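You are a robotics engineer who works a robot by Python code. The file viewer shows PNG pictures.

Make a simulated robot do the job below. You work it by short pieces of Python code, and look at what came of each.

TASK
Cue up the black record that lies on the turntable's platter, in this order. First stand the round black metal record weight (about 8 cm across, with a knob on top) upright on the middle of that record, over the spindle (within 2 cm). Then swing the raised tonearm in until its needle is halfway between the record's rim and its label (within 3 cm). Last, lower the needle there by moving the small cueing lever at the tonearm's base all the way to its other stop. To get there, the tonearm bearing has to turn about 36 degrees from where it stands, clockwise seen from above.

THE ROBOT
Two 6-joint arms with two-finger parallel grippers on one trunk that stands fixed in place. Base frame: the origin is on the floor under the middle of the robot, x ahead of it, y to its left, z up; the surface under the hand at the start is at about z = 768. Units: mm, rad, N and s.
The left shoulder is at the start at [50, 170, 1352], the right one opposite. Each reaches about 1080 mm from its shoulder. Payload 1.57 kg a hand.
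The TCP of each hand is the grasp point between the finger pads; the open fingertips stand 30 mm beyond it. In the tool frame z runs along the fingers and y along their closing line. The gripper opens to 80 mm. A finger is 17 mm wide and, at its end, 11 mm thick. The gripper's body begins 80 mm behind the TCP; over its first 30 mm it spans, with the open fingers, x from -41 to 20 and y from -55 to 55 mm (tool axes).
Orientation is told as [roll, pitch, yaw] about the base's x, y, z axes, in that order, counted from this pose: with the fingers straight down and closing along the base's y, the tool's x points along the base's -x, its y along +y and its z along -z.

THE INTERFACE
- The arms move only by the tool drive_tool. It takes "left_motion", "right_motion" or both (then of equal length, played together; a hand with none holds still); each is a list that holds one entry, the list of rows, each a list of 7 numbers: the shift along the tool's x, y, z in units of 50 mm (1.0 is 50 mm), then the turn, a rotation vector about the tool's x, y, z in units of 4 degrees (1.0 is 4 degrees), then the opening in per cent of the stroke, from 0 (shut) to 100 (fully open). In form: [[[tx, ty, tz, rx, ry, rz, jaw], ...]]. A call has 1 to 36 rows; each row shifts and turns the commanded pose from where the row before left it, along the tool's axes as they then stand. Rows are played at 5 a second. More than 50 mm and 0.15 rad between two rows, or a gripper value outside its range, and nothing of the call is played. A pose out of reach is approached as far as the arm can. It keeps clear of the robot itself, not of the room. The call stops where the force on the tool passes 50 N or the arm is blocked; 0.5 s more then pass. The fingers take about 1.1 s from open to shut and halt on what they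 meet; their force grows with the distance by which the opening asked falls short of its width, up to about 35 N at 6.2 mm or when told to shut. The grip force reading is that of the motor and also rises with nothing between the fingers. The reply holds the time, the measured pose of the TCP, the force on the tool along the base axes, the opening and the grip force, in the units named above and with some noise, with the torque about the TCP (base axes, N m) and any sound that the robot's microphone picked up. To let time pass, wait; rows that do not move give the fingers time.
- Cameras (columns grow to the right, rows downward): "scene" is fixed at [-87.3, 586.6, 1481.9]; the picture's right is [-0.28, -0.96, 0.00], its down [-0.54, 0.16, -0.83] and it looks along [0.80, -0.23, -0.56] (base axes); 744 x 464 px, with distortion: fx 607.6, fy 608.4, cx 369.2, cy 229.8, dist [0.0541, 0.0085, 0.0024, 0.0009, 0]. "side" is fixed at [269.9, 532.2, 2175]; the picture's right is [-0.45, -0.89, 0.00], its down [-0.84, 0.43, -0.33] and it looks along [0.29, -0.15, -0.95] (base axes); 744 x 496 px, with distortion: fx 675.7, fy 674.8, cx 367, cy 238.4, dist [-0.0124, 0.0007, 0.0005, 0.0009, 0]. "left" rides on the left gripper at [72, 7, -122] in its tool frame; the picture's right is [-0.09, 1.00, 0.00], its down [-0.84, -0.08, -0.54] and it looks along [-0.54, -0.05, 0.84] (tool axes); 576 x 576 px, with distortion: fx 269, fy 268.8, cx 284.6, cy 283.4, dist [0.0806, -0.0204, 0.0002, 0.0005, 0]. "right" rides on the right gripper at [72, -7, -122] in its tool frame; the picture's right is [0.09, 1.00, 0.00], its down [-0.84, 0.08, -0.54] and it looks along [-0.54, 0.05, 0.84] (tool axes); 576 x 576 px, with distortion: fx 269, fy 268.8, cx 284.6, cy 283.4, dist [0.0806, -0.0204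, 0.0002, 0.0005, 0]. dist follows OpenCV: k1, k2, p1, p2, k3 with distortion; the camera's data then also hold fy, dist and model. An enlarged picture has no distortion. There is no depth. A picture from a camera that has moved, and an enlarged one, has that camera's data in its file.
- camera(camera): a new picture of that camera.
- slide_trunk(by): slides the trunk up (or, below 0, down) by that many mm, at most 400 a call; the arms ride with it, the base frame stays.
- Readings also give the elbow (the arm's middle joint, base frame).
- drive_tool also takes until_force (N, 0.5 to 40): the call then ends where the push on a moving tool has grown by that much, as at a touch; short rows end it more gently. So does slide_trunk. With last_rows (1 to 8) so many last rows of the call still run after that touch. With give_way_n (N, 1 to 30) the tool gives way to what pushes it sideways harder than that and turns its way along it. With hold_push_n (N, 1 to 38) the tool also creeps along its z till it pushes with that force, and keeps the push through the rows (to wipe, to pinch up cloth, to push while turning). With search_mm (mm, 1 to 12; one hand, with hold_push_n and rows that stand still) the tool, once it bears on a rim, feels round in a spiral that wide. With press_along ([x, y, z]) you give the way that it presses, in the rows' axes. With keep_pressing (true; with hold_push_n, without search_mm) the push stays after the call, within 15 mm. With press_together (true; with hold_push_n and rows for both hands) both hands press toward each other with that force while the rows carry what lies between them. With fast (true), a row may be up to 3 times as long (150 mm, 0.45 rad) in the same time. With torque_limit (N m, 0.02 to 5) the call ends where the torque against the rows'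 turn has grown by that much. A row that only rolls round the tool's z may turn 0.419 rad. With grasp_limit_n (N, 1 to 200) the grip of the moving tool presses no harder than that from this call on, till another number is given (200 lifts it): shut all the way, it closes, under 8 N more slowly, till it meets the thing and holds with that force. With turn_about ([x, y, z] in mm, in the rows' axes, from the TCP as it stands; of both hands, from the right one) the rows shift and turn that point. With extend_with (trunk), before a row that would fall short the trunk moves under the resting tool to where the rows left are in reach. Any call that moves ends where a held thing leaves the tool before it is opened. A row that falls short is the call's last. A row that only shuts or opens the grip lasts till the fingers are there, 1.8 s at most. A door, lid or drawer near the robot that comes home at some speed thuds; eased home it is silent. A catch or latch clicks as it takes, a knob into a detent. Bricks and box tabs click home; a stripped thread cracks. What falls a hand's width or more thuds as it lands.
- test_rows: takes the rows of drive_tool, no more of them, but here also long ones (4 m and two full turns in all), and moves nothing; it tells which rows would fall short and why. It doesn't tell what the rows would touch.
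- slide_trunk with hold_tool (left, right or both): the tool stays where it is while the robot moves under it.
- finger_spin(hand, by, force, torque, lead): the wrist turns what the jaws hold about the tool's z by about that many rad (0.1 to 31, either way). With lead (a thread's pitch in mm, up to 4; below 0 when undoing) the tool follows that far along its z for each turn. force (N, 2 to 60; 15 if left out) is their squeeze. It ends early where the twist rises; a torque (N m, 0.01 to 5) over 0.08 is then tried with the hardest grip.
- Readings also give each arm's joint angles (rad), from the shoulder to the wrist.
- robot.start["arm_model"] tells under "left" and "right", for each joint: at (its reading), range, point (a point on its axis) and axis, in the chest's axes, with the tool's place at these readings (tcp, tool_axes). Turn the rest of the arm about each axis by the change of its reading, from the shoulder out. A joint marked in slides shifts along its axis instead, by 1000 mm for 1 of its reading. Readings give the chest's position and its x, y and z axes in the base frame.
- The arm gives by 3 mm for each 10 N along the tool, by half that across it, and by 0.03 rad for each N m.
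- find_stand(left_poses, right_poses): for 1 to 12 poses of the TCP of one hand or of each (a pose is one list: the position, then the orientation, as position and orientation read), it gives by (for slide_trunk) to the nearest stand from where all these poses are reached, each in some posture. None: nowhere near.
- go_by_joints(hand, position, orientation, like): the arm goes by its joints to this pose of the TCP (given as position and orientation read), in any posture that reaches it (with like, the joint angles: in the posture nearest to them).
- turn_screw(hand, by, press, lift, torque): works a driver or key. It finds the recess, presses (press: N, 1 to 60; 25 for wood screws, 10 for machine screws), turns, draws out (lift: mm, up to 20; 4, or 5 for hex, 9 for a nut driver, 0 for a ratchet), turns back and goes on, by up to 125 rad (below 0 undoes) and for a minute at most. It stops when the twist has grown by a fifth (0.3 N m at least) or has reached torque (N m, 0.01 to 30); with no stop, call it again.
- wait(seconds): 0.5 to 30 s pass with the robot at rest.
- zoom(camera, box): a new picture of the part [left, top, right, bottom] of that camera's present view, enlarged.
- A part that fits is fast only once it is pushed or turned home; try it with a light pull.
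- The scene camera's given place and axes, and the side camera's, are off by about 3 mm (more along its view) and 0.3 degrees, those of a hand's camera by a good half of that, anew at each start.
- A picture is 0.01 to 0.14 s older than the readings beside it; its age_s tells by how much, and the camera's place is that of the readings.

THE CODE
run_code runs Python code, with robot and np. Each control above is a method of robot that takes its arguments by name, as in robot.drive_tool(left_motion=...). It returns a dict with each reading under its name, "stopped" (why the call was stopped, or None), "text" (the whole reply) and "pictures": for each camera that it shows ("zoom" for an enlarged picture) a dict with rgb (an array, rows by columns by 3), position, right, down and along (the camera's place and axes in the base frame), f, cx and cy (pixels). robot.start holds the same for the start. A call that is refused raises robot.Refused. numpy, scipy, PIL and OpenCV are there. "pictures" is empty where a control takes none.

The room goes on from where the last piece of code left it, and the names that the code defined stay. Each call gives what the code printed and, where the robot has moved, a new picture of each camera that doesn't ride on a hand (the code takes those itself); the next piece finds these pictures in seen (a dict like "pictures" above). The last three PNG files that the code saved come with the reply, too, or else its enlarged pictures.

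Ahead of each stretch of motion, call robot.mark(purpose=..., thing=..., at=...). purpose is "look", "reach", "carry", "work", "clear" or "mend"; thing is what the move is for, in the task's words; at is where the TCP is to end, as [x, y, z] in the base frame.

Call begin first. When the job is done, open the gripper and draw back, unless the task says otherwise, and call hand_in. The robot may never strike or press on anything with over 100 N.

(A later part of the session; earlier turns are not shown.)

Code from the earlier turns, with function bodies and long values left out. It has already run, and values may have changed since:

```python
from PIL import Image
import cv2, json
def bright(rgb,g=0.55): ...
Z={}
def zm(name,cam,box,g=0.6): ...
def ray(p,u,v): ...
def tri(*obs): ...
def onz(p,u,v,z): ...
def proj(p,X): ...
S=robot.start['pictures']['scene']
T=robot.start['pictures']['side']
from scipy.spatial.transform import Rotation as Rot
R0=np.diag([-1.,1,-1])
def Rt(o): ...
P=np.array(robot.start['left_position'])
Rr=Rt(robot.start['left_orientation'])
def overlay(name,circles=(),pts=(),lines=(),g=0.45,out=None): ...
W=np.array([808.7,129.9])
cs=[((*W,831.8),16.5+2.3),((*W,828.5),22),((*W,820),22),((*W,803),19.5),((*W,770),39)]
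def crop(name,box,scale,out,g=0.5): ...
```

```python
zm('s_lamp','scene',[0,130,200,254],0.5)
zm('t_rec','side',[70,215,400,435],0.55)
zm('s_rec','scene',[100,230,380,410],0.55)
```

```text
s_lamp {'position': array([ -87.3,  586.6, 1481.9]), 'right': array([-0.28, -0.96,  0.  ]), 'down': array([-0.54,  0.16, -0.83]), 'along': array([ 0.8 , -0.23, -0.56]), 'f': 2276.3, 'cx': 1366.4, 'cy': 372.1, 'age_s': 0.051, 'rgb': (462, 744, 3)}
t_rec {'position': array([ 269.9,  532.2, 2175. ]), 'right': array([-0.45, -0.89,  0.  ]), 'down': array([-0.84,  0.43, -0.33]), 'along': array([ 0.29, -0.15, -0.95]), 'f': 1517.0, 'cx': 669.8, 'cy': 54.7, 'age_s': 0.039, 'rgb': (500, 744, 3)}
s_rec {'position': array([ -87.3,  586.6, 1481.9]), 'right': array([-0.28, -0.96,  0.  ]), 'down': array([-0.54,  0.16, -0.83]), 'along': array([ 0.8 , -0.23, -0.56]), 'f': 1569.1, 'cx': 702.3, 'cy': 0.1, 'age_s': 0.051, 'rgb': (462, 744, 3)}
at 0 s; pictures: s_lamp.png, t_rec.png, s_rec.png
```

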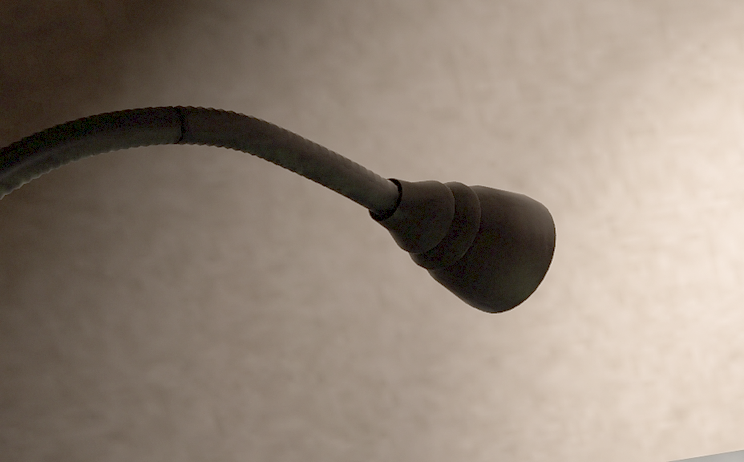

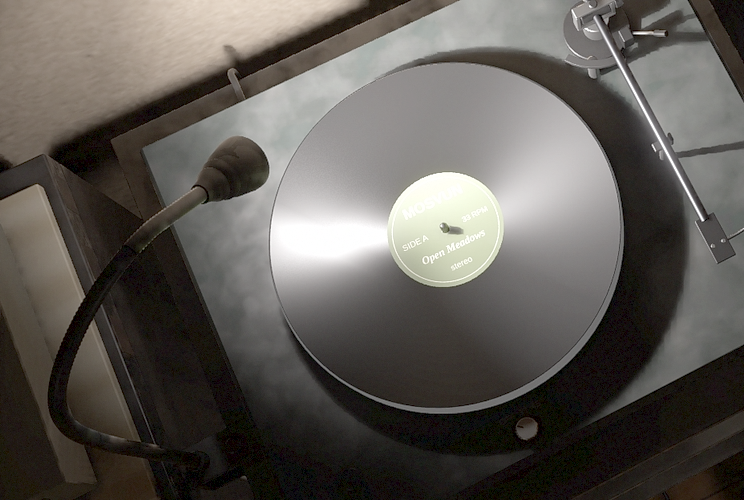

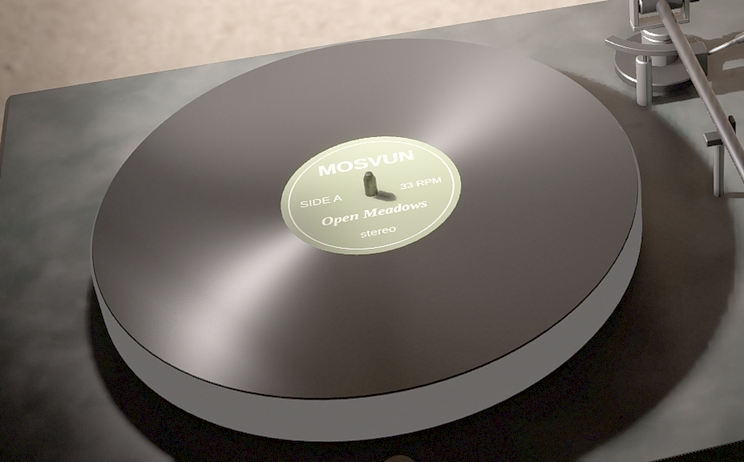

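```python
cur={'xy':np.array([792.6,170.2]),'yaw':0.0,'jaw':100.0}
LOG=[]
def show(r):
    LOG.append(r)
    print('t',r.get('t'),'stop',r.get('stopped'),'\n pos',r.get('left_position'),r.get('left_orientation'),'F',r.get('left_contact_force'),'M',r.get('left_moment'),'gap',r.get('left_finger_gap'),'grip',r.get('left_grip_force'),'\n q',r.get('left_joint angles'),'chest',r.get('chest position'),'R',r.get('right_position'),r.get('right_contact_force'))
    extra={k:v for k,v in r.items() if k not in robot.start.keys()}
    if extra: print(' extra',extra)
    return r
def rows_from(poses,c=None):
    c=dict(c or cur);rows=[]
    for xy,yaw,jaw in poses:
        Rm=Rt([0,0,c['yaw']]);d=Rm.T@np.array([*(np.array(xy)-c['xy']),0])
        rows.append([float(d[0]/50),float(d[1]/50),0.0,0.0,0.0,float(-np.degrees(yaw-c['yaw'])/4),float(jaw)])
        c={'xy':np.array(xy,float),'yaw':yaw,'jaw':jaw}
    return rows,c
def ease(n):
    s=np.arange(1,n+1)/n;return 0.5-0.5*np.cos(np.pi*s)
def line(xy,yaw=None,jaw=None,n=5):
    yaw=cur['yaw'] if yaw is None else yaw; jaw=cur['jaw'] if jaw is None else jaw
    return [(cur['xy']+(np.array(xy)-cur['xy'])*s,cur['yaw']+(yaw-cur['yaw'])*s,jaw) for s in ease(n)]
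def go(poses,**kw):
    global cur
    rows,c=rows_from(poses)
    r=robot.drive_tool(left_motion=[rows],**kw);cur=c
    return show(r)
def test(poses):
    t=robot.test_rows(left_motion=[rows_from(poses)[0]])['text'];print(t);return t
ps=line([808.8,129.7],jaw=85,n=4)
t=test(ps)
if 'short' not in t:
    robot.mark(purpose='reach',thing='record weight',at=[809,130,838])
    go(ps)
    r=show(robot.slide_trunk(by=-240))
    p=robot.camera(camera='left')['pictures']['left'];Z['L1']=p
    Image.fromarray(bright(p['rgb'])).save('L1.png')
    u,v=proj(p,[809,130,820])
    zm('l_w2','left',[int(u-110),int(v-80),int(u+110),int(v+140)],0.5)
```

```text
every row is in reach
t 1.4 stop None 
 pos [810.6, 130.7, 1130.8] [0.002, 0.002, 0.0] F [0.0, 0.0, 0.6] M [-0.01, 0.03, -0.01] gap 68.1 grip 0.1 
 q [-0.052, 0.0, 0.168, 0.194, 0.0, -1.573, 0.052] chest [-0.0, 0.3, 1351.3] R [791.8, -21.0, 1130.7] [0.3, 0.2, -0.4]
 extra {"left joints allow a turn about the tool's z of": [2.967, -2.967]}
t 4.7 stop None 
 pos [809.3, 131.1, 892.3] [0.002, 0.002, 0.0] F [0.3, 0.8, 0.3] M [-0.02, 0.01, -0.03] gap 68.1 grip 0.1 
 q [-0.052, 0.0, 0.168, 0.194, 0.0, -1.573, 0.052] chest [0.7, -0.1, 1111.8] R [790.6, -20.1, 892.1] [1.4, -0.2, -0.2]
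l_w2 {'position': array([ 738.2,  137. , 1012.8]), 'right': array([ 0.09,  1.  , -0.  ]), 'down': array([ 0.84, -0.08,  0.54]), 'along': array([ 0.54, -0.05, -0.84]), 'f': 713.6, 'cx': 289.5, 'cy': 363.3, 'age_s': 0.028, 'rgb': (576, 576, 3)}
at 5 s; pictures: scene, side, L1.png, l_w2.png
```

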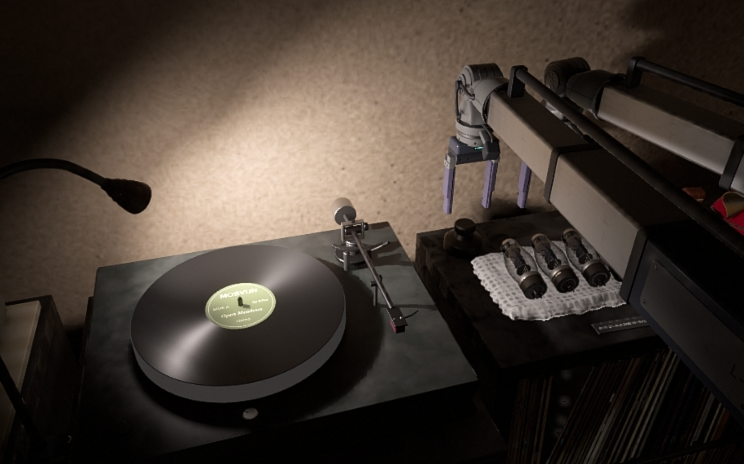

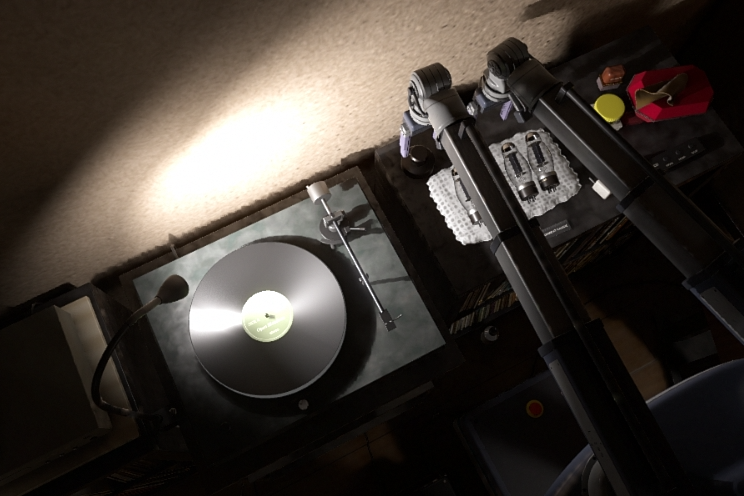

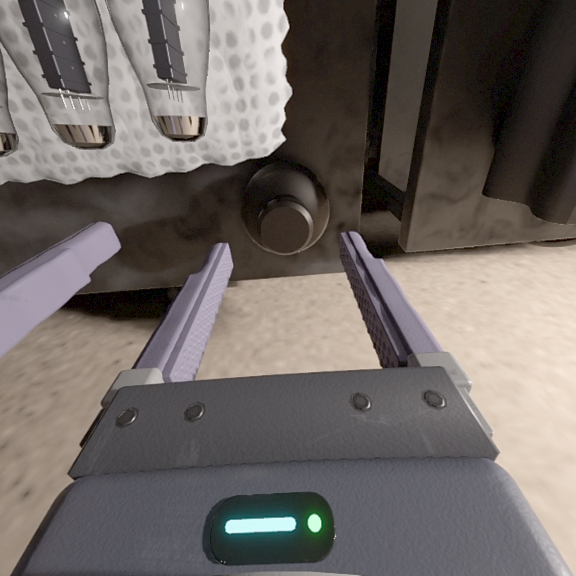

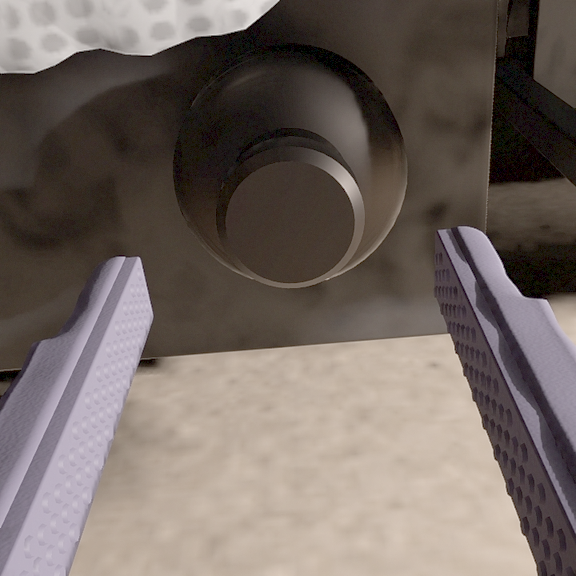

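```python
for z in (828,830,832): print(z,onz('l_w2',290,222,z), np.linalg.norm(onz('l_w2',226,224,z)-onz('l_w2',354,220,z)), np.linalg.norm(onz('l_w',193,342,z)-onz('l_w',335.5,342,z)),onz('l_w',264,342,z))
print(tri(('l_w2',290,222),('l_w',264,342)))
print(tri(('l_w2',290,222),('l_w',264,342),('s_w',371,133),('t_w',385,204)))
# finger tip corners
for uv in [(139,257),(153,315),(438,230),(435,292)]:
    print(uv,onz('l_w2',*uv,862))
zm('s_g','scene',[425,170,525,270],0.45)
zm('t_g','side',[377,110,457,190],0.45)
P=np.array([809.6,130.7,892.]);
pts=[P+np.array([a,b,-30]) for a in (-8.5,8.5) for b in (-34,34)]
overlay('s_g',pts=pts);overlay('t_g',pts=pts)
```

```text
828 [810.36 130.28 828.  ] 34.94578007282956 35.78023566860053 [812.47 129.76 828.  ]
830 [809.58 130.35 830.  ] 34.56757898979027 35.61189769791787 [812.04 129.98 830.  ]
832 [808.8  130.42 832.  ] 34.189377906751 35.4435597272352 [811.62 130.2  832.  ]
(array([814.08, 129.37, 819.22]), array([0.64, 0.64]))
(array([810.13, 129.76, 830.62]), array([0.95, 1.77, 0.6 , 1.01]))
(139, 257) [802.28  96.29 862.  ]
(153, 315) [817.49  96.52 862.  ]
(438, 230) [802.04 164.35 862.  ]
(435, 292) [817.57 163.94 862.  ]
s_g {'position': array([ -87.3,  586.6, 1481.9]), 'right': array([-0.28, -0.96,  0.  ]), 'down': array([-0.54,  0.16, -0.83]), 'along': array([ 0.8 , -0.23, -0.56]), 'f': 2812.9, 'cx': -116.2, 'cy': 276.3, 'age_s': 0.034, 'rgb': (462, 744, 3)}
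t_g {'position': array([ 269.9,  532.2, 2175. ]), 'right': array([-0.45, -0.89,  0.  ]), 'down': array([-0.84,  0.43, -0.33]), 'along': array([ 0.29, -0.15, -0.95]), 'f': 4214.3, 'cx': 60.3, 'cy': 802.4, 'age_s': 0.055, 'rgb': (500, 744, 3)}
at 5 s; pictures: t_g.png, o_s_g.png, o_t_g.png
```

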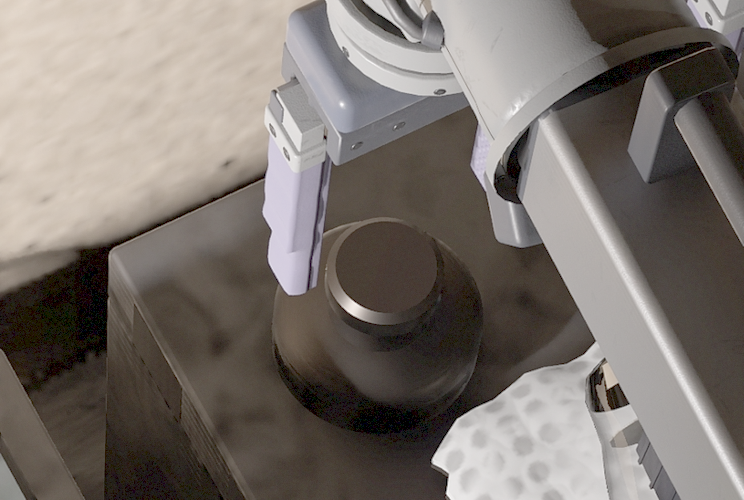

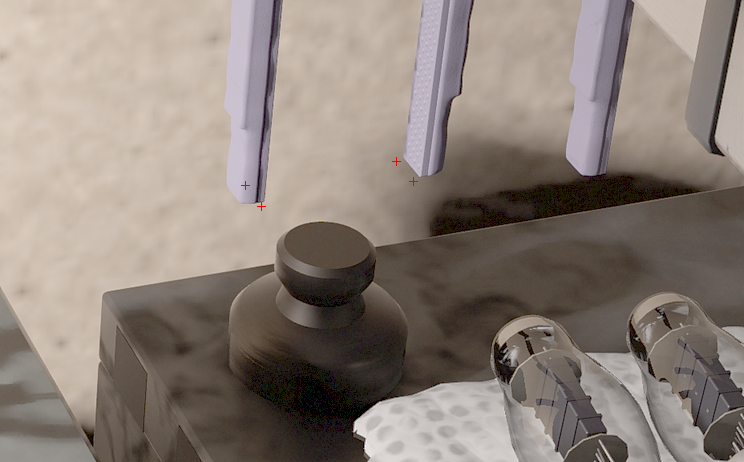

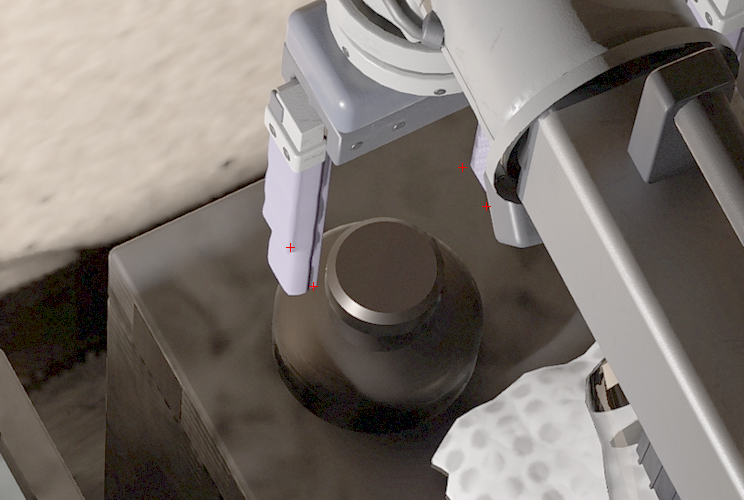

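```python
r=show(robot.slide_trunk(by=-55))
if not r['stopped']:
    r=go([(cur['xy'],0.0,0.0)])
    p=robot.camera(camera='left')['pictures']['left'];Z['L2']=p
    u,v=proj(p,[809,130,820])
    zm('l_w3','left',[int(u-110),int(v-110),int(u+110),int(v+110)],0.5)
    zm('s_g2','scene',[425,190,505,270],0.45)
```

```text
t 5.9 stop None 
 pos [810.3, 128.8, 836.0] [0.002, 0.002, 0.0] F [0.0, -0.4, 0.5] M [0.02, -0.01, 0.02] gap 68.1 grip 0.1 
 q [-0.052, 0.0, 0.168, 0.194, 0.0, -1.573, 0.054] chest [2.0, 1.2, 1057.5] R [789.7, -20.1, 835.5] [0.1, 0.0, 0.2]
t 7.5 stop None 
 pos [809.2, 129.8, 836.4] [0.001, 0.004, 0.0] F [2.4, 2.0, 2.1] M [-0.07, 0.05, 0.02] gap 39.5 grip 35.2 
 q [-0.052, 0.0, 0.168, 0.194, 0.002, -1.573, 0.052] chest [2.1, 1.2, 1057.5] R [789.8, -20.0, 835.4] [0.3, 0.5, -1.6]
 extra {'left_mean force': [0.69, 0.18, 0.68], 'right_mean force': [-0.22, 0.13, 0.2], "left joints allow a turn about the tool's z of": [2.967, -2.967]}
l_w3 {'position': array([738.5, 136.6, 957.6]), 'right': array([0.09, 1.  , 0.  ]), 'down': array([ 0.84, -0.08,  0.54]), 'along': array([ 0.54, -0.05, -0.84]), 'f': 713.6, 'cx': 289.5, 'cy': 355.6, 'age_s': 0.049, 'rgb': (576, 576, 3)}
s_g2 {'position': array([ -87.3,  586.6, 1481.9]), 'right': array([-0.28, -0.96,  0.  ]), 'down': array([-0.54,  0.16, -0.83]), 'along': array([ 0.8 , -0.23, -0.56]), 'f': 3516.2, 'cx': -181.0, 'cy': 229.8, 'age_s': 0.054, 'rgb': (462, 744, 3)}
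at 8 s; pictures: scene, side, l_w3.png, s_g2.png
```

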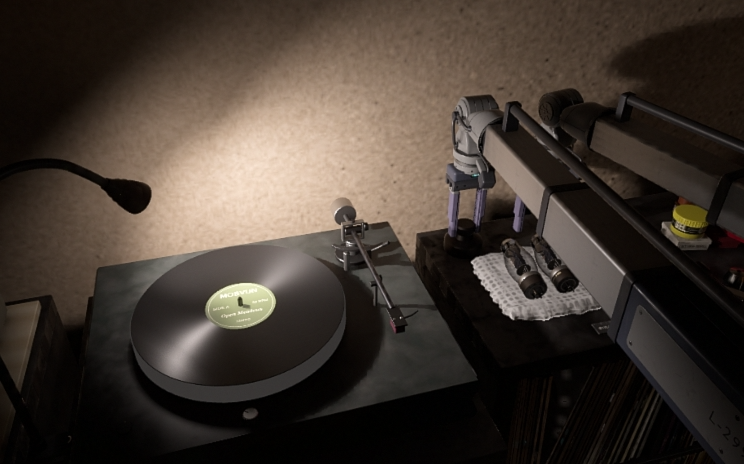

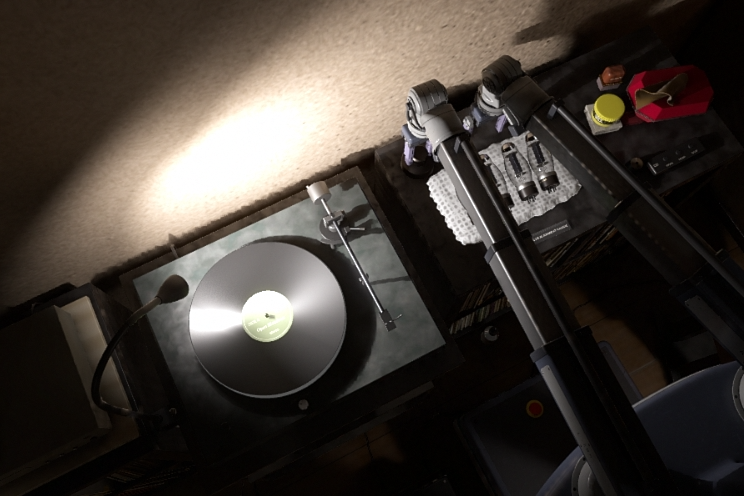

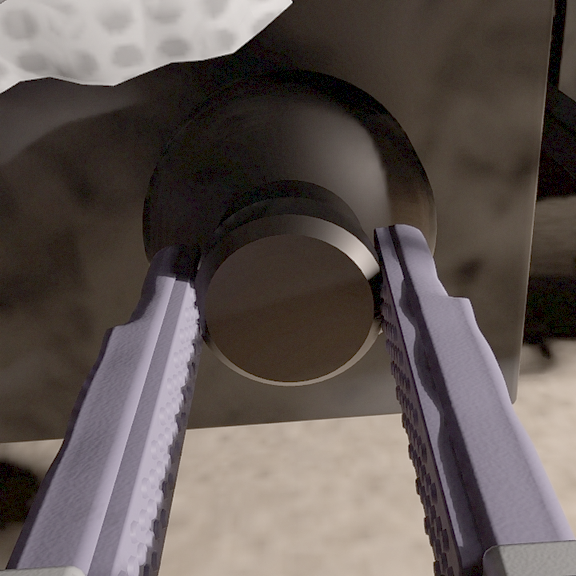

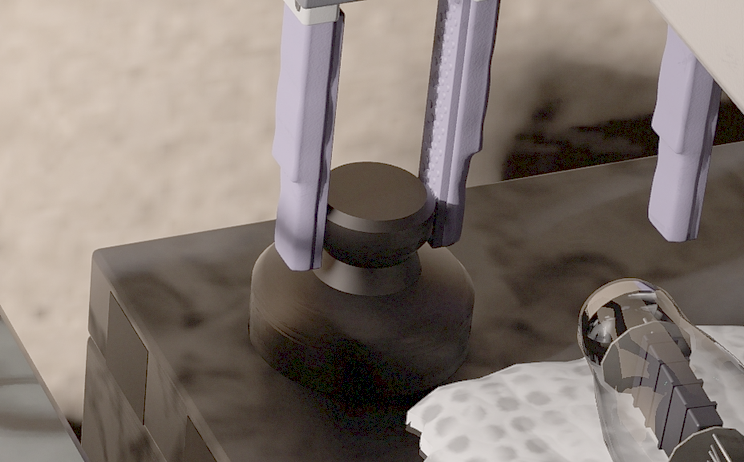

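```python
robot.mark(purpose='carry',thing='record weight',at=[610,575,965])
r=show(robot.slide_trunk(by=200))
if not r['stopped'] and r['left_finger_gap']>35:
    ps=line([609.3,575.0],n=16)
    t=test(ps)
    if 'short' not in t:
        r=go(ps)
        p=robot.camera(camera='left')['pictures']['left'];Z['L3']=p
        Image.fromarray(bright(p['rgb'])).save('L3.png')
        u,v=proj(p,[610,575,897])
        zm('l_sp','left',[int(u-90),int(v-80),int(u+90),int(v+100)],0.7)
        zm('s_c','scene',[170,190,300,340],0.5)
```

```text
t 10.1 stop None 
 pos [810.1, 129.3, 1037.1] [-0.002, 0.005, 0.001] F [0.1, 0.0, -3.8] M [0.03, 0.0, -0.01] gap 39.5 grip 34.3 
 q [-0.052, 0.0, 0.168, 0.194, 0.002, -1.574, 0.052] chest [0.8, 0.4, 1257.8] R [792.3, -20.5, 1036.4] [-0.1, 0.3, -0.9]
every row is in reach
t 13.7 stop None 
 pos [610.7, 576.0, 1035.6] [-0.002, 0.005, 0.001] F [0.1, 0.4, -4.3] M [0.04, 0.04, -0.01] gap 39.5 grip 35.0 
 q [0.627, 0.0, 0.134, 0.157, 0.0, -1.574, -0.627] chest [1.7, 1.1, 1256.9] R [792.0, -20.9, 1037.2] [0.0, -0.1, 0.3]
 extra {"left joints allow a turn about the tool's z of": [2.269, -3.491]}
l_sp {'position': array([ 540.2,  582.8, 1157.2]), 'right': array([ 0.09,  1.  , -0.  ]), 'down': array([ 0.84, -0.08,  0.54]), 'along': array([ 0.54, -0.05, -0.84]), 'f': 868.2, 'cx': 289.9, 'cy': 524.6, 'age_s': 0.042, 'rgb': (576, 576, 3)}
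s_c {'position': array([ -87.3,  586.6, 1481.9]), 'right': array([-0.28, -0.96,  0.  ]), 'down': array([-0.54,  0.16, -0.83]), 'along': array([ 0.8 , -0.23, -0.56]), 'f': 1878.4, 'cx': 784.9, 'cy': 122.7, 'age_s': 0.047, 'rgb': (462, 744, 3)}
at 14 s; pictures: scene, side, L3.png, l_sp.png, s_c.png
```

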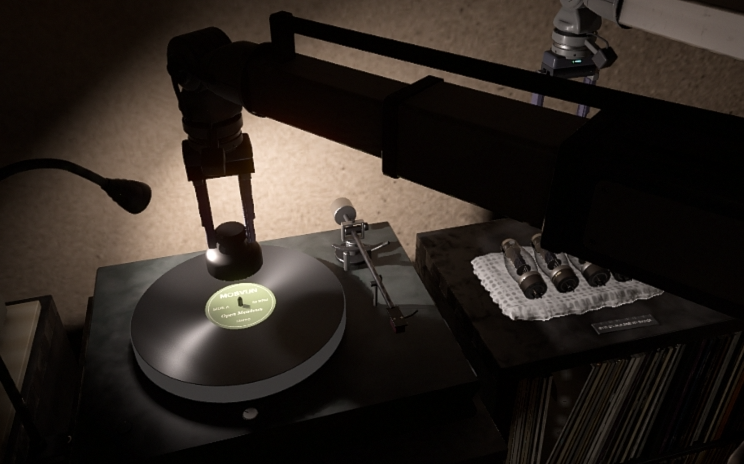

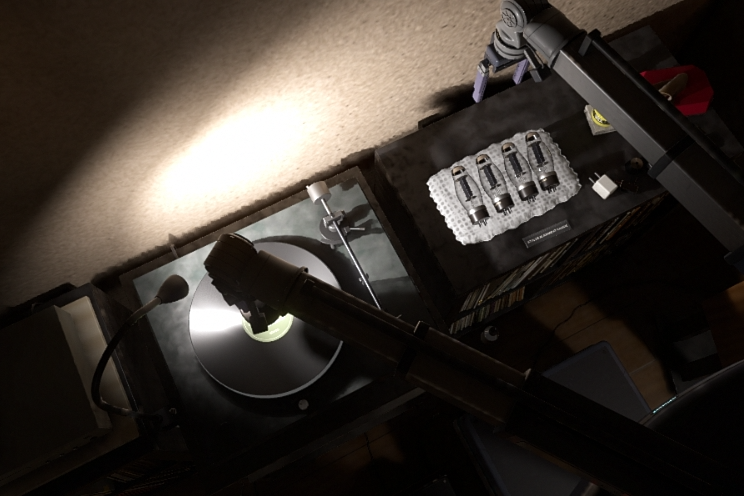

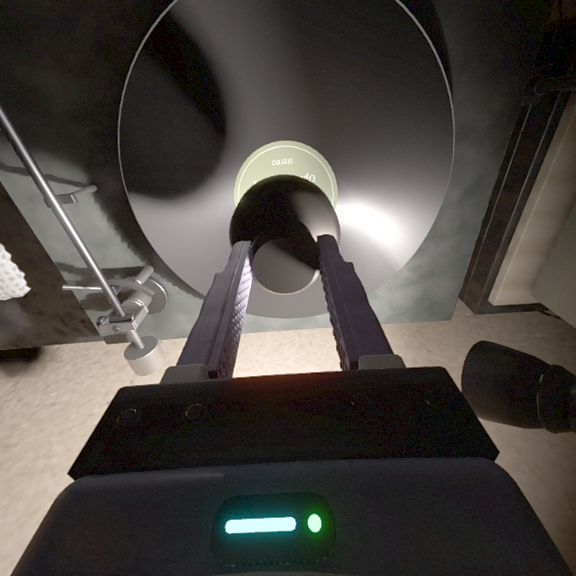

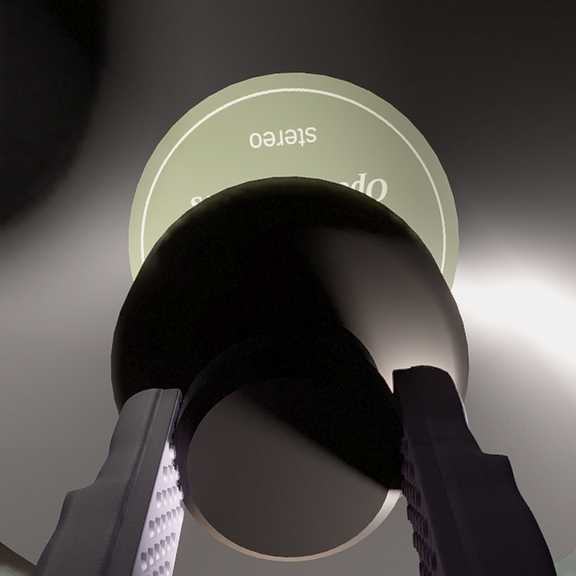

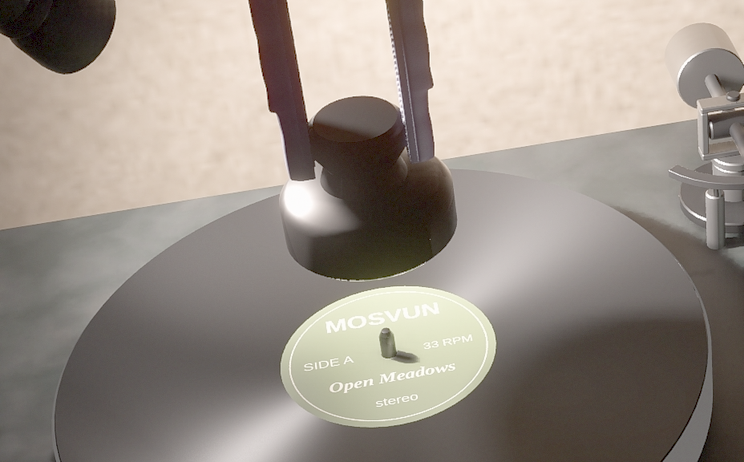

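```python
from scipy.optimize import least_squares
from scipy.ndimage import map_coordinates, gaussian_filter
def ring_pts(name,c,rad,angs,w=6):
    im=gaussian_filter(Z[name]['rgb'][:,:,2].astype(float),0.8);out=[]
    for t in angs:
        e=np.array([np.cos(t),np.sin(t),0]);rs=np.linspace(rad-w,rad+w,121)
        q=np.array([proj(name,np.array(c)+r_*e) for r_ in rs])
        v=map_coordinates(im,[q[:,1],q[:,0]],order=1)
        v=v-0.5*(np.roll(v,12)+np.roll(v,-12));v[:12]=-1e3;v[-12:]=-1e3
        out.append(q[np.argmax(v)])
    return np.array(out)
def fitc(name,uv,z):
    X=np.array([onz(name,*u,z) for u in uv])[:,:2]
    f=lambda a:np.linalg.norm(X-a[:2],axis=1)-a[2]
    s=least_squares(f,[*X.mean(0),40],loss='soft_l1',f_scale=0.2);return s.x,np.median(abs(f(s.x)))
uvS=ring_pts('s_sp',[607.8,576.1,898.9],46,np.linspace(0,6.2,60),3)
uvT=ring_pts('t_sp',[607.8,576.1,898.9],46,np.linspace(0,6.2,60),3)
uvL=ring_pts('l_sp',[611,576,897],46,np.radians(np.linspace(100,262,50)),5)
for z in (893,895,897,899,901):
    print(z,fitc('s_sp',uvS,z),fitc('t_sp',uvT,z),fitc('l_sp',uvL,z))
for z in (1028,1030,1032): print('knob',z,onz('l_sp',290,463,z),np.linalg.norm(onz('l_sp',187,467,z)-onz('l_sp',392,460,z)),onz('s_c',357,119,z))
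print('lamp',tri(('L3',480,380),('s_lamp',528,255),('t_rec',246,159)))
zm('l_lev2','left',[50,245,170,365],0.6)
```

```text
893 (array([616.5 , 575.79,  46.16]), np.float64(0.08090869284832536)) (array([609.91, 575.86,  45.84]), np.float64(0.04157401836549468)) (array([612.54, 575.89,  45.38]), np.float64(0.028606859172519705))
895 (array([614.11, 575.82,  46.01]), np.float64(0.08064688344777693)) (array([609.38, 575.8 ,  45.77]), np.float64(0.041509490434421537)) (array([612.  , 575.94,  45.03]), np.float64(0.028387391005558982))
897 (array([611.72, 575.86,  45.85]), np.float64(0.08038495911808496)) (array([608.85, 575.73,  45.7 ]), np.float64(0.04144496715165147)) (array([611.45, 575.99,  44.69]), np.float64(0.02816797667927773))
899 (array([609.33, 575.9 ,  45.69]), np.float64(0.08012294121904873)) (array([608.32, 575.66,  45.62]), np.float64(0.04138044845645794)) (array([610.9 , 576.05,  44.35]), np.float64(0.027948616196695752))
901 (array([606.94, 575.93,  45.54]), np.float64(0.0798608206846474)) (array([607.79, 575.59,  45.55]), np.float64(0.04131593576181203)) (array([610.35, 576.1 ,  44.  ]), np.float64(0.02772930954150965))
knob 1028 [ 609.94  575.82 1028.  ] 34.663141163275334 [ 614.08  574.03 1028.  ]
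knob 1030 [ 608.86  575.93 1030.  ] 34.12656003071687 [ 610.99  574.08 1030.  ]
knob 1032 [ 607.78  576.04 1032.  ] 33.589978898158506 [ 607.9   574.14 1032.  ]
lamp (array([ 686.32,  682.33, 1050.44]), array([1.61, 2.64, 2.02]))
l_lev2 {'position': array([ 540.2,  582.8, 1157.2]), 'right': array([ 0.09,  1.  , -0.  ]), 'down': array([ 0.84, -0.08,  0.54]), 'along': array([ 0.54, -0.05, -0.84]), 'f': 1313.6, 'cx': 1110.4, 'cy': 184.9, 'age_s': 0.042, 'rgb': (576, 576, 3)}
at 14 s; pictures: l_lev2.png
```

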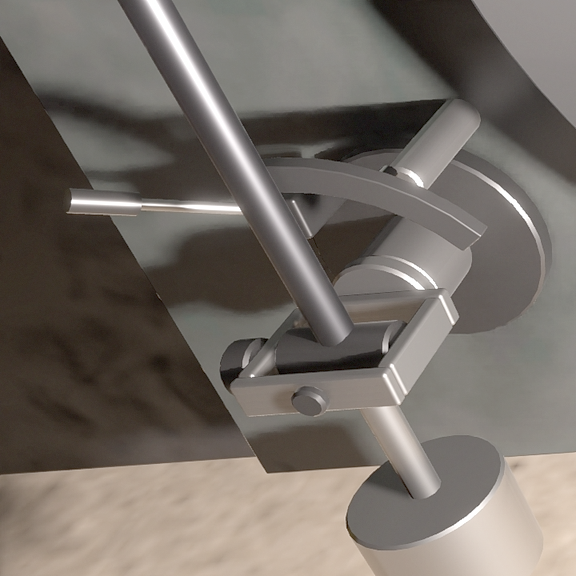

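```python
# bundle adjustment: camera mount errors + per-stop pose noise
stops={'L0':(np.array([792.8,170.2,1131.0]),[0.002,0.002,0]),'R0':(np.array([792.0,-20.7,1130.8]),[-0.001,0.001,-0.001]),
       'L1':(np.array([809.7,130.3,891.7]),[0.002,0.002,0]),'L2':(np.array([809.7,129.7,836.4]),[0.001,0.004,0]),'L3':(np.array([610.6,575.6,1036.0]),[-0.002,0.005,0.001])}
grp={}
for n in Z:
    if n.startswith('s_'): grp[n]=('S',None)
    if n.startswith('t_'): grp[n]=('T',None)
for n in ['l_w','l_base','l_f','l_tubes','l_lev']: grp[n]=('L','L0')
for n in ['r_w','r_tubes']: grp[n]=('R','R0')
grp['l_w2']=('L','L1');grp['l_w3']=('L','L2');grp['l_sp']=('L','L3');grp['l_lev2']=('L','L3')
OBS={'corner':[('s_w',95,193),('t_w',111,187),('l_w',538,531),('r_w',413,572),('l_w3',514,403)],
'sptop':[('s_sp',369,186),('t_sp',359,239)],
'bear':[('s_base',337,164),('t_lev',72,53),('l_base',354,318),('l_lev2',307,403)],
'tip':[('s_lev',582,194),('t_lev',568,257),('l_lev',231,101),('l_lev2',68,200)],
'root':[('t_lev',338,252),('l_lev',274,445)],
'collar':[('s_lev',492,234),('t_lev',492,255),('l_lev',246,217),('l_lev2',139,204)],
'scr1':[('s_head',367,253),('t_head',379,365)],'scr2':[('s_head',409,245),('t_head',408,350)],
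'knob':[('s_w',371,133),('t_w',385,204),('l_w',264,342),('r_w',325,348),('l_w2',290,222),('l_w3',290,308)],
'blkA':[('t_lev',311,210),('s_lev',284,247),('l_lev',323,500)],
'blkB':[('t_lev',346,279),('s_lev',312,302),('l_lev',346,353)],
'barend':[('s_base',240,279),('t_base',298,354),('l_base',533,144),('l_lev2',464,249)],
'plinth':[('s_base',498,167),('t_base',470,34),('l_lev2',268,472)],
}
TOOL=[] # (picture, stop, tool point, u, v)
TOOL+=[('l_f','L0',(7.7,-40,30),120,185),('l_f','L0',(-7.7,-40,30),133,240),('l_f','L0',(7.7,40,30),453,155),('l_f','L0',(-7.7,40,30),450,215)]
TOOL+=[('l_w2','L1',(7.7,-34,30),139,257),('l_w2','L1',(-7.7,-34,30),153,315),('l_w2','L1',(7.7,34,30),438,230),('l_w2','L1',(-7.7,34,30),435,292)]
TOOL+=[('s_g','L1',(7.7,-34,30),420,176),('s_g','L1',(-7.7,-34,30),404,158),('s_g','L1',(7.7,34,30),265,201),('t_g','L1',(7.7,34,30),316,287)]
TOOL+=[('s_f','L0',(7.7,-40,30),251,344),('s_f','L0',(7.7,40,30),82,363),('t_f','L0',(7.7,40,30),102,428),('s_f','R0',(7.7,40,30),472,321),('s_f','R0',(7.7,-40,30),627,304)]
names=list(OBS)
def corr(n,par):
    g,s=grp[n];p=dict(Z[n]);A=np.stack([p['right'],p['down'],p['along']],1)
    e=par[g];pos=p['position']+A@e[:3];A=A@Rot.from_rotvec(e[3:]).as_matrix()
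    if s: pos=pos+par[s][:3];A=Rot.from_rotvec(par[s][3:]).as_matrix()@A
    p.update(position=pos,right=A[:,0],down=A[:,1],along=A[:,2]);return p
RINGS=[('s_sp',uvS[::6]),('t_sp',uvT[::6]),('l_sp',uvL[::4])]
def solve():
    global par,PT,C,ringp
    names=list(OBS);keys=['S','T','L','R']+list(stops)
    sig={'S':[2,2,4,.004,.004,.004],'T':[2,2,4,.004,.004,.004],'L':[1.2,1.2,2.4,.002,.002,.002],'R':[1.2,1.2,2.4,.002,.002,.002]}
    for s in stops: sig[s]=[.6,.6,.6,.0007,.0007,.0007]
    def unpack(x):
        par={k:x[6*i:6*i+6]*np.array(sig[k]) for i,k in enumerate(keys)};o=6*len(keys)
        return par,{k:x[o+3*i:o+3*i+3] for i,k in enumerate(names)},x[-4:]
    def res1(p,X,u,v,s):
        d=(X-p['position'])@p['along'];return (proj(p,X)-[u,v])*d/p['f']/s
    def f(x):
        par,PT,rg=unpack(x);C={n:corr(n,par) for n in grp};out=[x[:6*len(keys)]]
        for k in names:
            for n,u,v in OBS[k]: out.append(res1(C[n],PT[k],u,v,0.4))
        for n,s,t,u,v in TOOL:
            out.append(res1(C[n],stops[s][0]+Rt(stops[s][1])@np.array(t),u,v,0.9))
        for n,uv in RINGS:
            X=np.array([onz(C[n],*u,rg[2]) for u in uv]);out.append((np.linalg.norm(X-rg[:3],axis=1)-rg[3])/0.2)
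        return np.concatenate(out)
    x0=np.concatenate([np.zeros(6*len(keys))]+[tri(*OBS[k])[0] for k in names]+[[610,576,895,46]])
    s=least_squares(f,x0,loss='soft_l1');par,PT,ringp=unpack(s.x);C={n:corr(n,par) for n in grp}
    print('rms',np.sqrt(np.mean(s.fun**2)),'max',abs(s.fun).max())
    for k in par: print(k,par[k][:3],par[k][3:]*1000)
    for k in PT: print(k,PT[k])
    print('ring',ringp)
solve()
zk=PT['knob'][2]+199.6
print('held knob',onz(C['l_sp'],290,463,zk),onz(C['s_c'],357,119,zk),tri((C['l_sp'],290,463),(C['s_c'],357,119)))
```

```text
rms 0.890443704772303 max 7.904359274167094
S [ 0.88 -0.32  2.63] [-2.56 -1.65 -3.7 ]
T [-0.57 -1.2   4.43] [-0.55 -0.53  0.34]
L [ 0.16 -0.25 -3.07] [-0.13 -1.04  1.41]
R [0.21 2.16 0.99] [-2.17 -0.35  0.89]
L0 [-0.9   0.18 -0.54] [0.19 0.1  0.35]
R0 [0.27 0.08 0.1 ] [ 0.03 -0.18 -0.11]
L1 [ 0.45 -0.06 -0.04] [-0.02 -0.09 -0.  ]
L2 [ 0.52 -0.06  0.19] [-0.02 -0.06  0.01]
L3 [-0.45 -0.    0.39] [-0.16  0.04 -0.71]
corner [886.44 198.8  766.85]
sptop [610.59 576.12 909.13]
bear [725.5  377.47 931.92]
tip [678.56 329.58 910.25]
root [702.12 351.98 881.7 ]
collar [686.06 336.86 901.37]
scr1 [488.48 382.62 925.7 ]
scr2 [488.55 372.57 925.57]
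knob [810.17 130.21 828.01]
blkA [706.98 353.93 888.85]
blkB [695.88 353.88 889.06]
barend [696.62 420.1  911.37]
plinth [809.66 289.34 861.45]
ring [610.7  575.98 894.76  45.66]
held knob [ 609.39  575.77 1027.61] [ 610.22  574.39 1027.61] (array([ 609.08,  575.1 , 1028.29]), array([0.7, 0.7]))
at 14 s; pictures: none, as the robot has not moved
```

```python
r=show(robot.slide_trunk(by=-52))
if not r['stopped']:
    r=show(robot.slide_trunk(by=-22,until_force=4))
    print(r['text'])
    zm('s_c2','scene',[190,235,290,335],0.5)
```

```text
t 14.9 stop None 
 pos [610.8, 575.2, 985.9] [-0.002, 0.004, 0.001] F [0.6, 0.8, -4.3] M [0.0, 0.01, -0.04] gap 39.5 grip 34.7 
 q [0.627, 0.0, 0.134, 0.157, -0.002, -1.574, -0.627] chest [1.0, 1.4, 1206.8] R [791.3, -20.5, 985.0] [-0.4, 0.4, -0.3]
t 17.1 stop the force on the tool changed by as much as was asked; the commanded pose is now the measured one 
 pos [610.9, 576.7, 965.1] [0.003, 0.008, -0.002] F [-1.0, 2.0, -5.1] M [0.13, 0.08, 0.01] gap 39.5 grip 34.3 
 q [0.625, 0.0, 0.134, 0.157, -0.007, -1.574, -0.625] chest [0.6, 1.8, 1186.3] R [792.7, -20.1, 964.8] [-1.1, -0.1, 0.6]
t: 17.1
left_position: [610.9, 576.7, 965.1]
left_orientation: [0.003, 0.008, -0.002]
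left_contact_force: [-1.0, 2.0, -5.1]
left_moment: [0.13, 0.08, 0.01]
left_finger_gap: 39.5
left_grip_force: 34.3
left_joint angles: [0.625, 0.0, 0.134, 0.157, -0.007, -1.574, -0.625]
left_elbow: [528.9, 517.0, 1185.7]
right_position: [792.7, -20.1, 964.8]
right_orientation: [-0.003, 0.001, -0.001]
right_contact_force: [-1.1, -0.1, 0.6]
right_moment: [-0.02, -0.02, 0.02]
right_finger_gap: 79.6
right_grip_force: 0.1
right_joint angles: [-0.199, 0.0, 0.148, 0.208, 0.0, -1.573, 0.199]
right_elbow: [694.2, -42.6, 1183.9]
trunk travel left (down, up): [-691.0, 279.0]
chest position: [0.6, 1.8, 1186.3]
chest axes: [[1.0, 0.0, -0.0009], [0.0, 1.0, -0.0011], [0.0009, 0.0011, 1.0]]
stopped: the force on the tool changed by as much as was asked; the commanded pose is now the measured one
s_c2 {'position': array([ -87.3,  586.6, 1481.9]), 'right': array([-0.28, -0.96,  0.  ]), 'down': array([-0.54,  0.16, -0.83]), 'along': array([ 0.8 , -0.23, -0.56]), 'f': 2815.3, 'cx': 968.4, 'cy': -23.4, 'age_s': 0.026, 'rgb': (462, 744, 3)}
at 17 s; pictures: scene, side, s_c2.png
```

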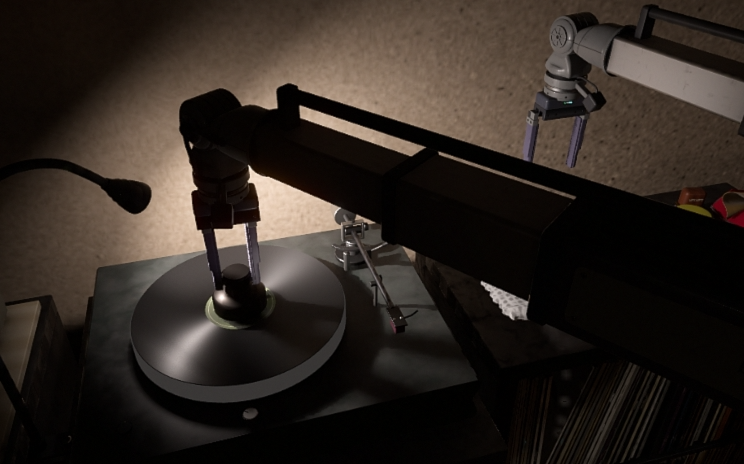

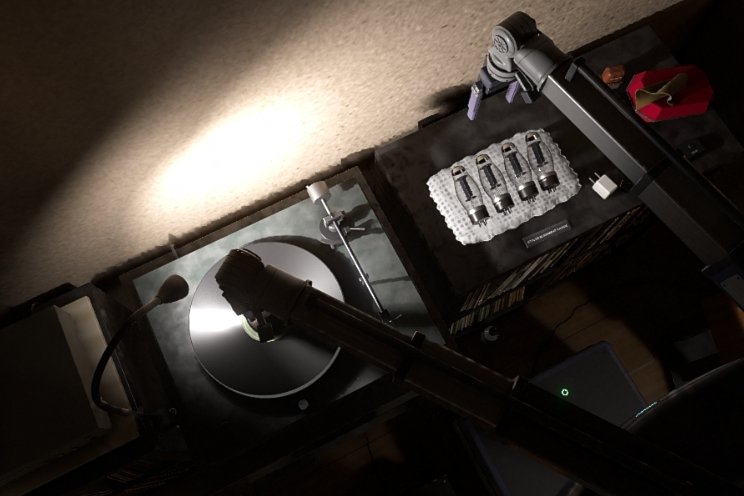

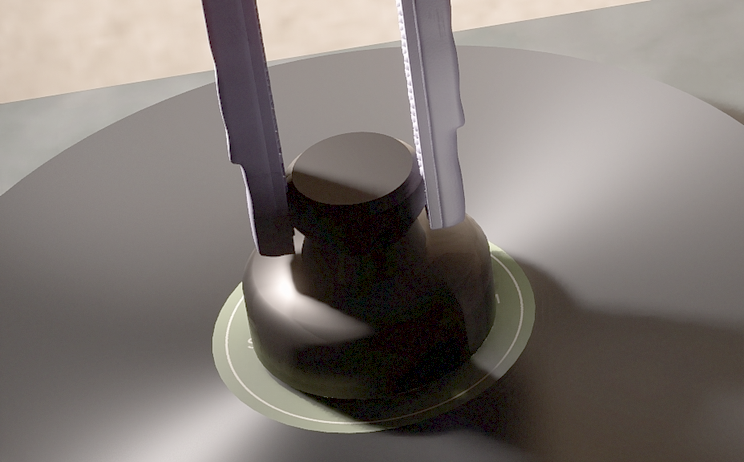

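```python
r=show(robot.slide_trunk(by=-2))
zm('s_c3','scene',[190,235,290,335],0.5)
```

```text
t 17.7 stop None 
 pos [610.4, 576.8, 964.7] [0.0, 0.006, -0.002] F [0.7, 1.6, 8.3] M [-0.14, -0.06, -0.05] gap 39.5 grip 35.0 
 q [0.627, 0.0, 0.134, 0.157, -0.003, -1.574, -0.627] chest [0.3, 0.3, 1185.4] R [791.8, -20.5, 964.8] [0.0, -0.4, 0.7]
s_c3 {'position': array([ -87.3,  586.6, 1481.9]), 'right': array([-0.28, -0.96,  0.  ]), 'down': array([-0.54,  0.16, -0.83]), 'along': array([ 0.8 , -0.23, -0.56]), 'f': 2815.3, 'cx': 968.4, 'cy': -23.4, 'age_s': 0.045, 'rgb': (462, 744, 3)}
at 18 s; pictures: scene, side, s_c3.png
```

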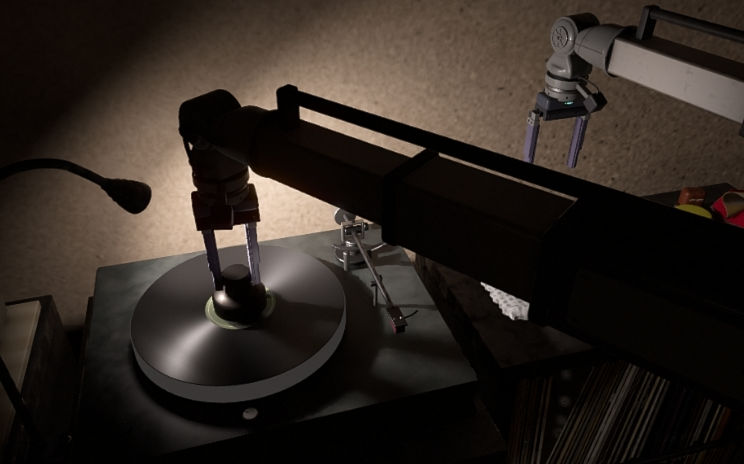

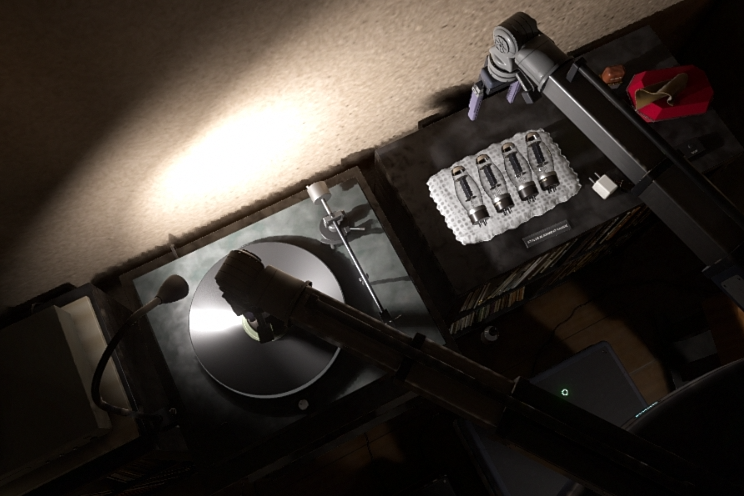

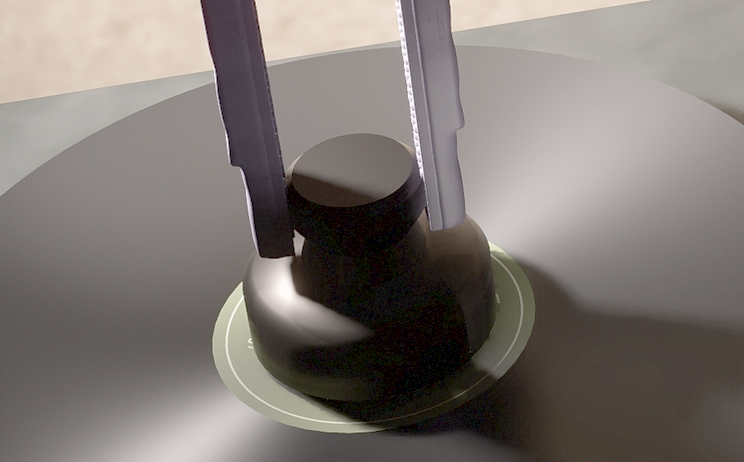

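```python
robot.mark(purpose='clear',thing='record weight',at=[610,576,1000])
r=go([(cur['xy'],cur['yaw'],72.0)])
r=show(robot.slide_trunk(by=36))
def sync(r):
    global cur
    o=r['left_orientation']
    cur={'xy':np.array(r['left_position'][:2],float),'yaw':o[2],'jaw':cur['jaw'],'tilt':np.array(o[:2],float)}
def rows_from(poses,c=None):
    c=dict(c or cur);rows=[];t0=np.array(c.get('tilt',[0,0.002]));t1=np.array([0,0.002])
    Rm=Rt([*t0,c['yaw']])
    for i,(xy,yaw,jaw) in enumerate(poses):
        tl=t0+(t1-t0)*(i+1)/len(poses) if len(poses)>2 else t0
        Rn=Rt([*tl,yaw]);d=Rm.T@np.array([*(np.array(xy)-c['xy']),0]);w=np.degrees(Rot.from_matrix(Rm.T@Rn).as_rotvec())/4
        rows.append([round(float(k),6) for k in (*(d/50),*w,jaw)])
        c={'xy':np.array(xy,float),'yaw':yaw,'jaw':jaw,'tilt':tl};Rm=Rn
    return rows,c
sync(r);cur['xy']=np.mean([LOG[-1]['left_position'][:2],LOG[-2]['left_position'][:2]],0)
PIV=np.array([725.5,377.5])
if not r['stopped'] and r['left_position'][2]>995:
    ps=line([533,377.5],yaw=0.0,jaw=40,n=9)
    if 'short' not in test(ps):
        robot.mark(purpose='reach',thing='tonearm',at=[533,377.5,944])
        r=go(ps)
        p=robot.camera(camera='left')['pictures']['left'];Z['L4']=p
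        Image.fromarray(bright(p['rgb'])).save('L4.png')
        u,v=proj(p,[520,377,924])
        zm('l_head','left',[int(u-110),int(v-100),int(u+110),int(v+120)],0.55)
        zm('s_c4','scene',[190,200,440,355],0.5)
```

```text
t 19.3 stop None 
 pos [611.0, 577.3, 963.3] [-0.002, 0.006, -0.002] F [0.4, -0.2, -0.5] M [-0.02, -0.02, 0.01] gap 57.3 grip 0.0 
 q [0.627, 0.0, 0.134, 0.157, -0.002, -1.574, -0.627] chest [0.8, 0.8, 1185.6] R [791.7, -21.8, 964.8] [0.2, 0.1, 0.9]
 extra {'left_mean force': [-0.33, 0.2, 0.7], 'right_mean force': [0.02, -0.13, 0.13], "left joints allow a turn about the tool's z of": [2.269, -3.491]}
t 20.5 stop None 
 pos [610.6, 578.4, 999.0] [0.0, 0.006, -0.002] F [0.2, 0.2, 0.5] M [-0.04, -0.01, -0.01] gap 57.3 grip 0.0 
 q [0.627, 0.0, 0.134, 0.159, -0.003, -1.574, -0.627] chest [0.5, 0.3, 1220.7] R [791.4, -20.8, 999.1] [-0.3, 0.6, 0.2]
every row is in reach
t 22.6 stop None 
 pos [533.3, 376.4, 999.8] [0.002, -0.003, 0.0] F [-0.2, 0.4, -0.1] M [0.02, 0.0, -0.04] gap 32.2 grip 0.1 
 q [0.401, 0.0, 0.051, 0.073, 0.0, -1.567, -0.401] chest [0.3, -0.1, 1220.7] R [791.3, -21.1, 999.3] [0.1, -0.4, -0.1]
 extra {"left joints allow a turn about the tool's z of": [2.618, -3.316]}
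l_head {'position': array([ 461.5,  381.8, 1119.7]), 'right': array([0.09, 1.  , 0.  ]), 'down': array([ 0.84, -0.08,  0.54]), 'along': array([ 0.54, -0.05, -0.84]), 'f': 714.4, 'cx': 289.7, 'cy': 465.5, 'age_s': 0.038, 'rgb': (576, 576, 3)}
s_c4 {'position': array([ -87.3,  586.6, 1481.9]), 'right': array([-0.28, -0.96,  0.  ]), 'down': array([-0.54,  0.16, -0.83]), 'along': array([ 0.8 , -0.23, -0.56]), 'f': 1814.0, 'cx': 532.8, 'cy': 89.4, 'age_s': 0.044, 'rgb': (462, 744, 3)}
at 23 s; pictures: scene, side, L4.png, l_head.png, s_c4.png
```

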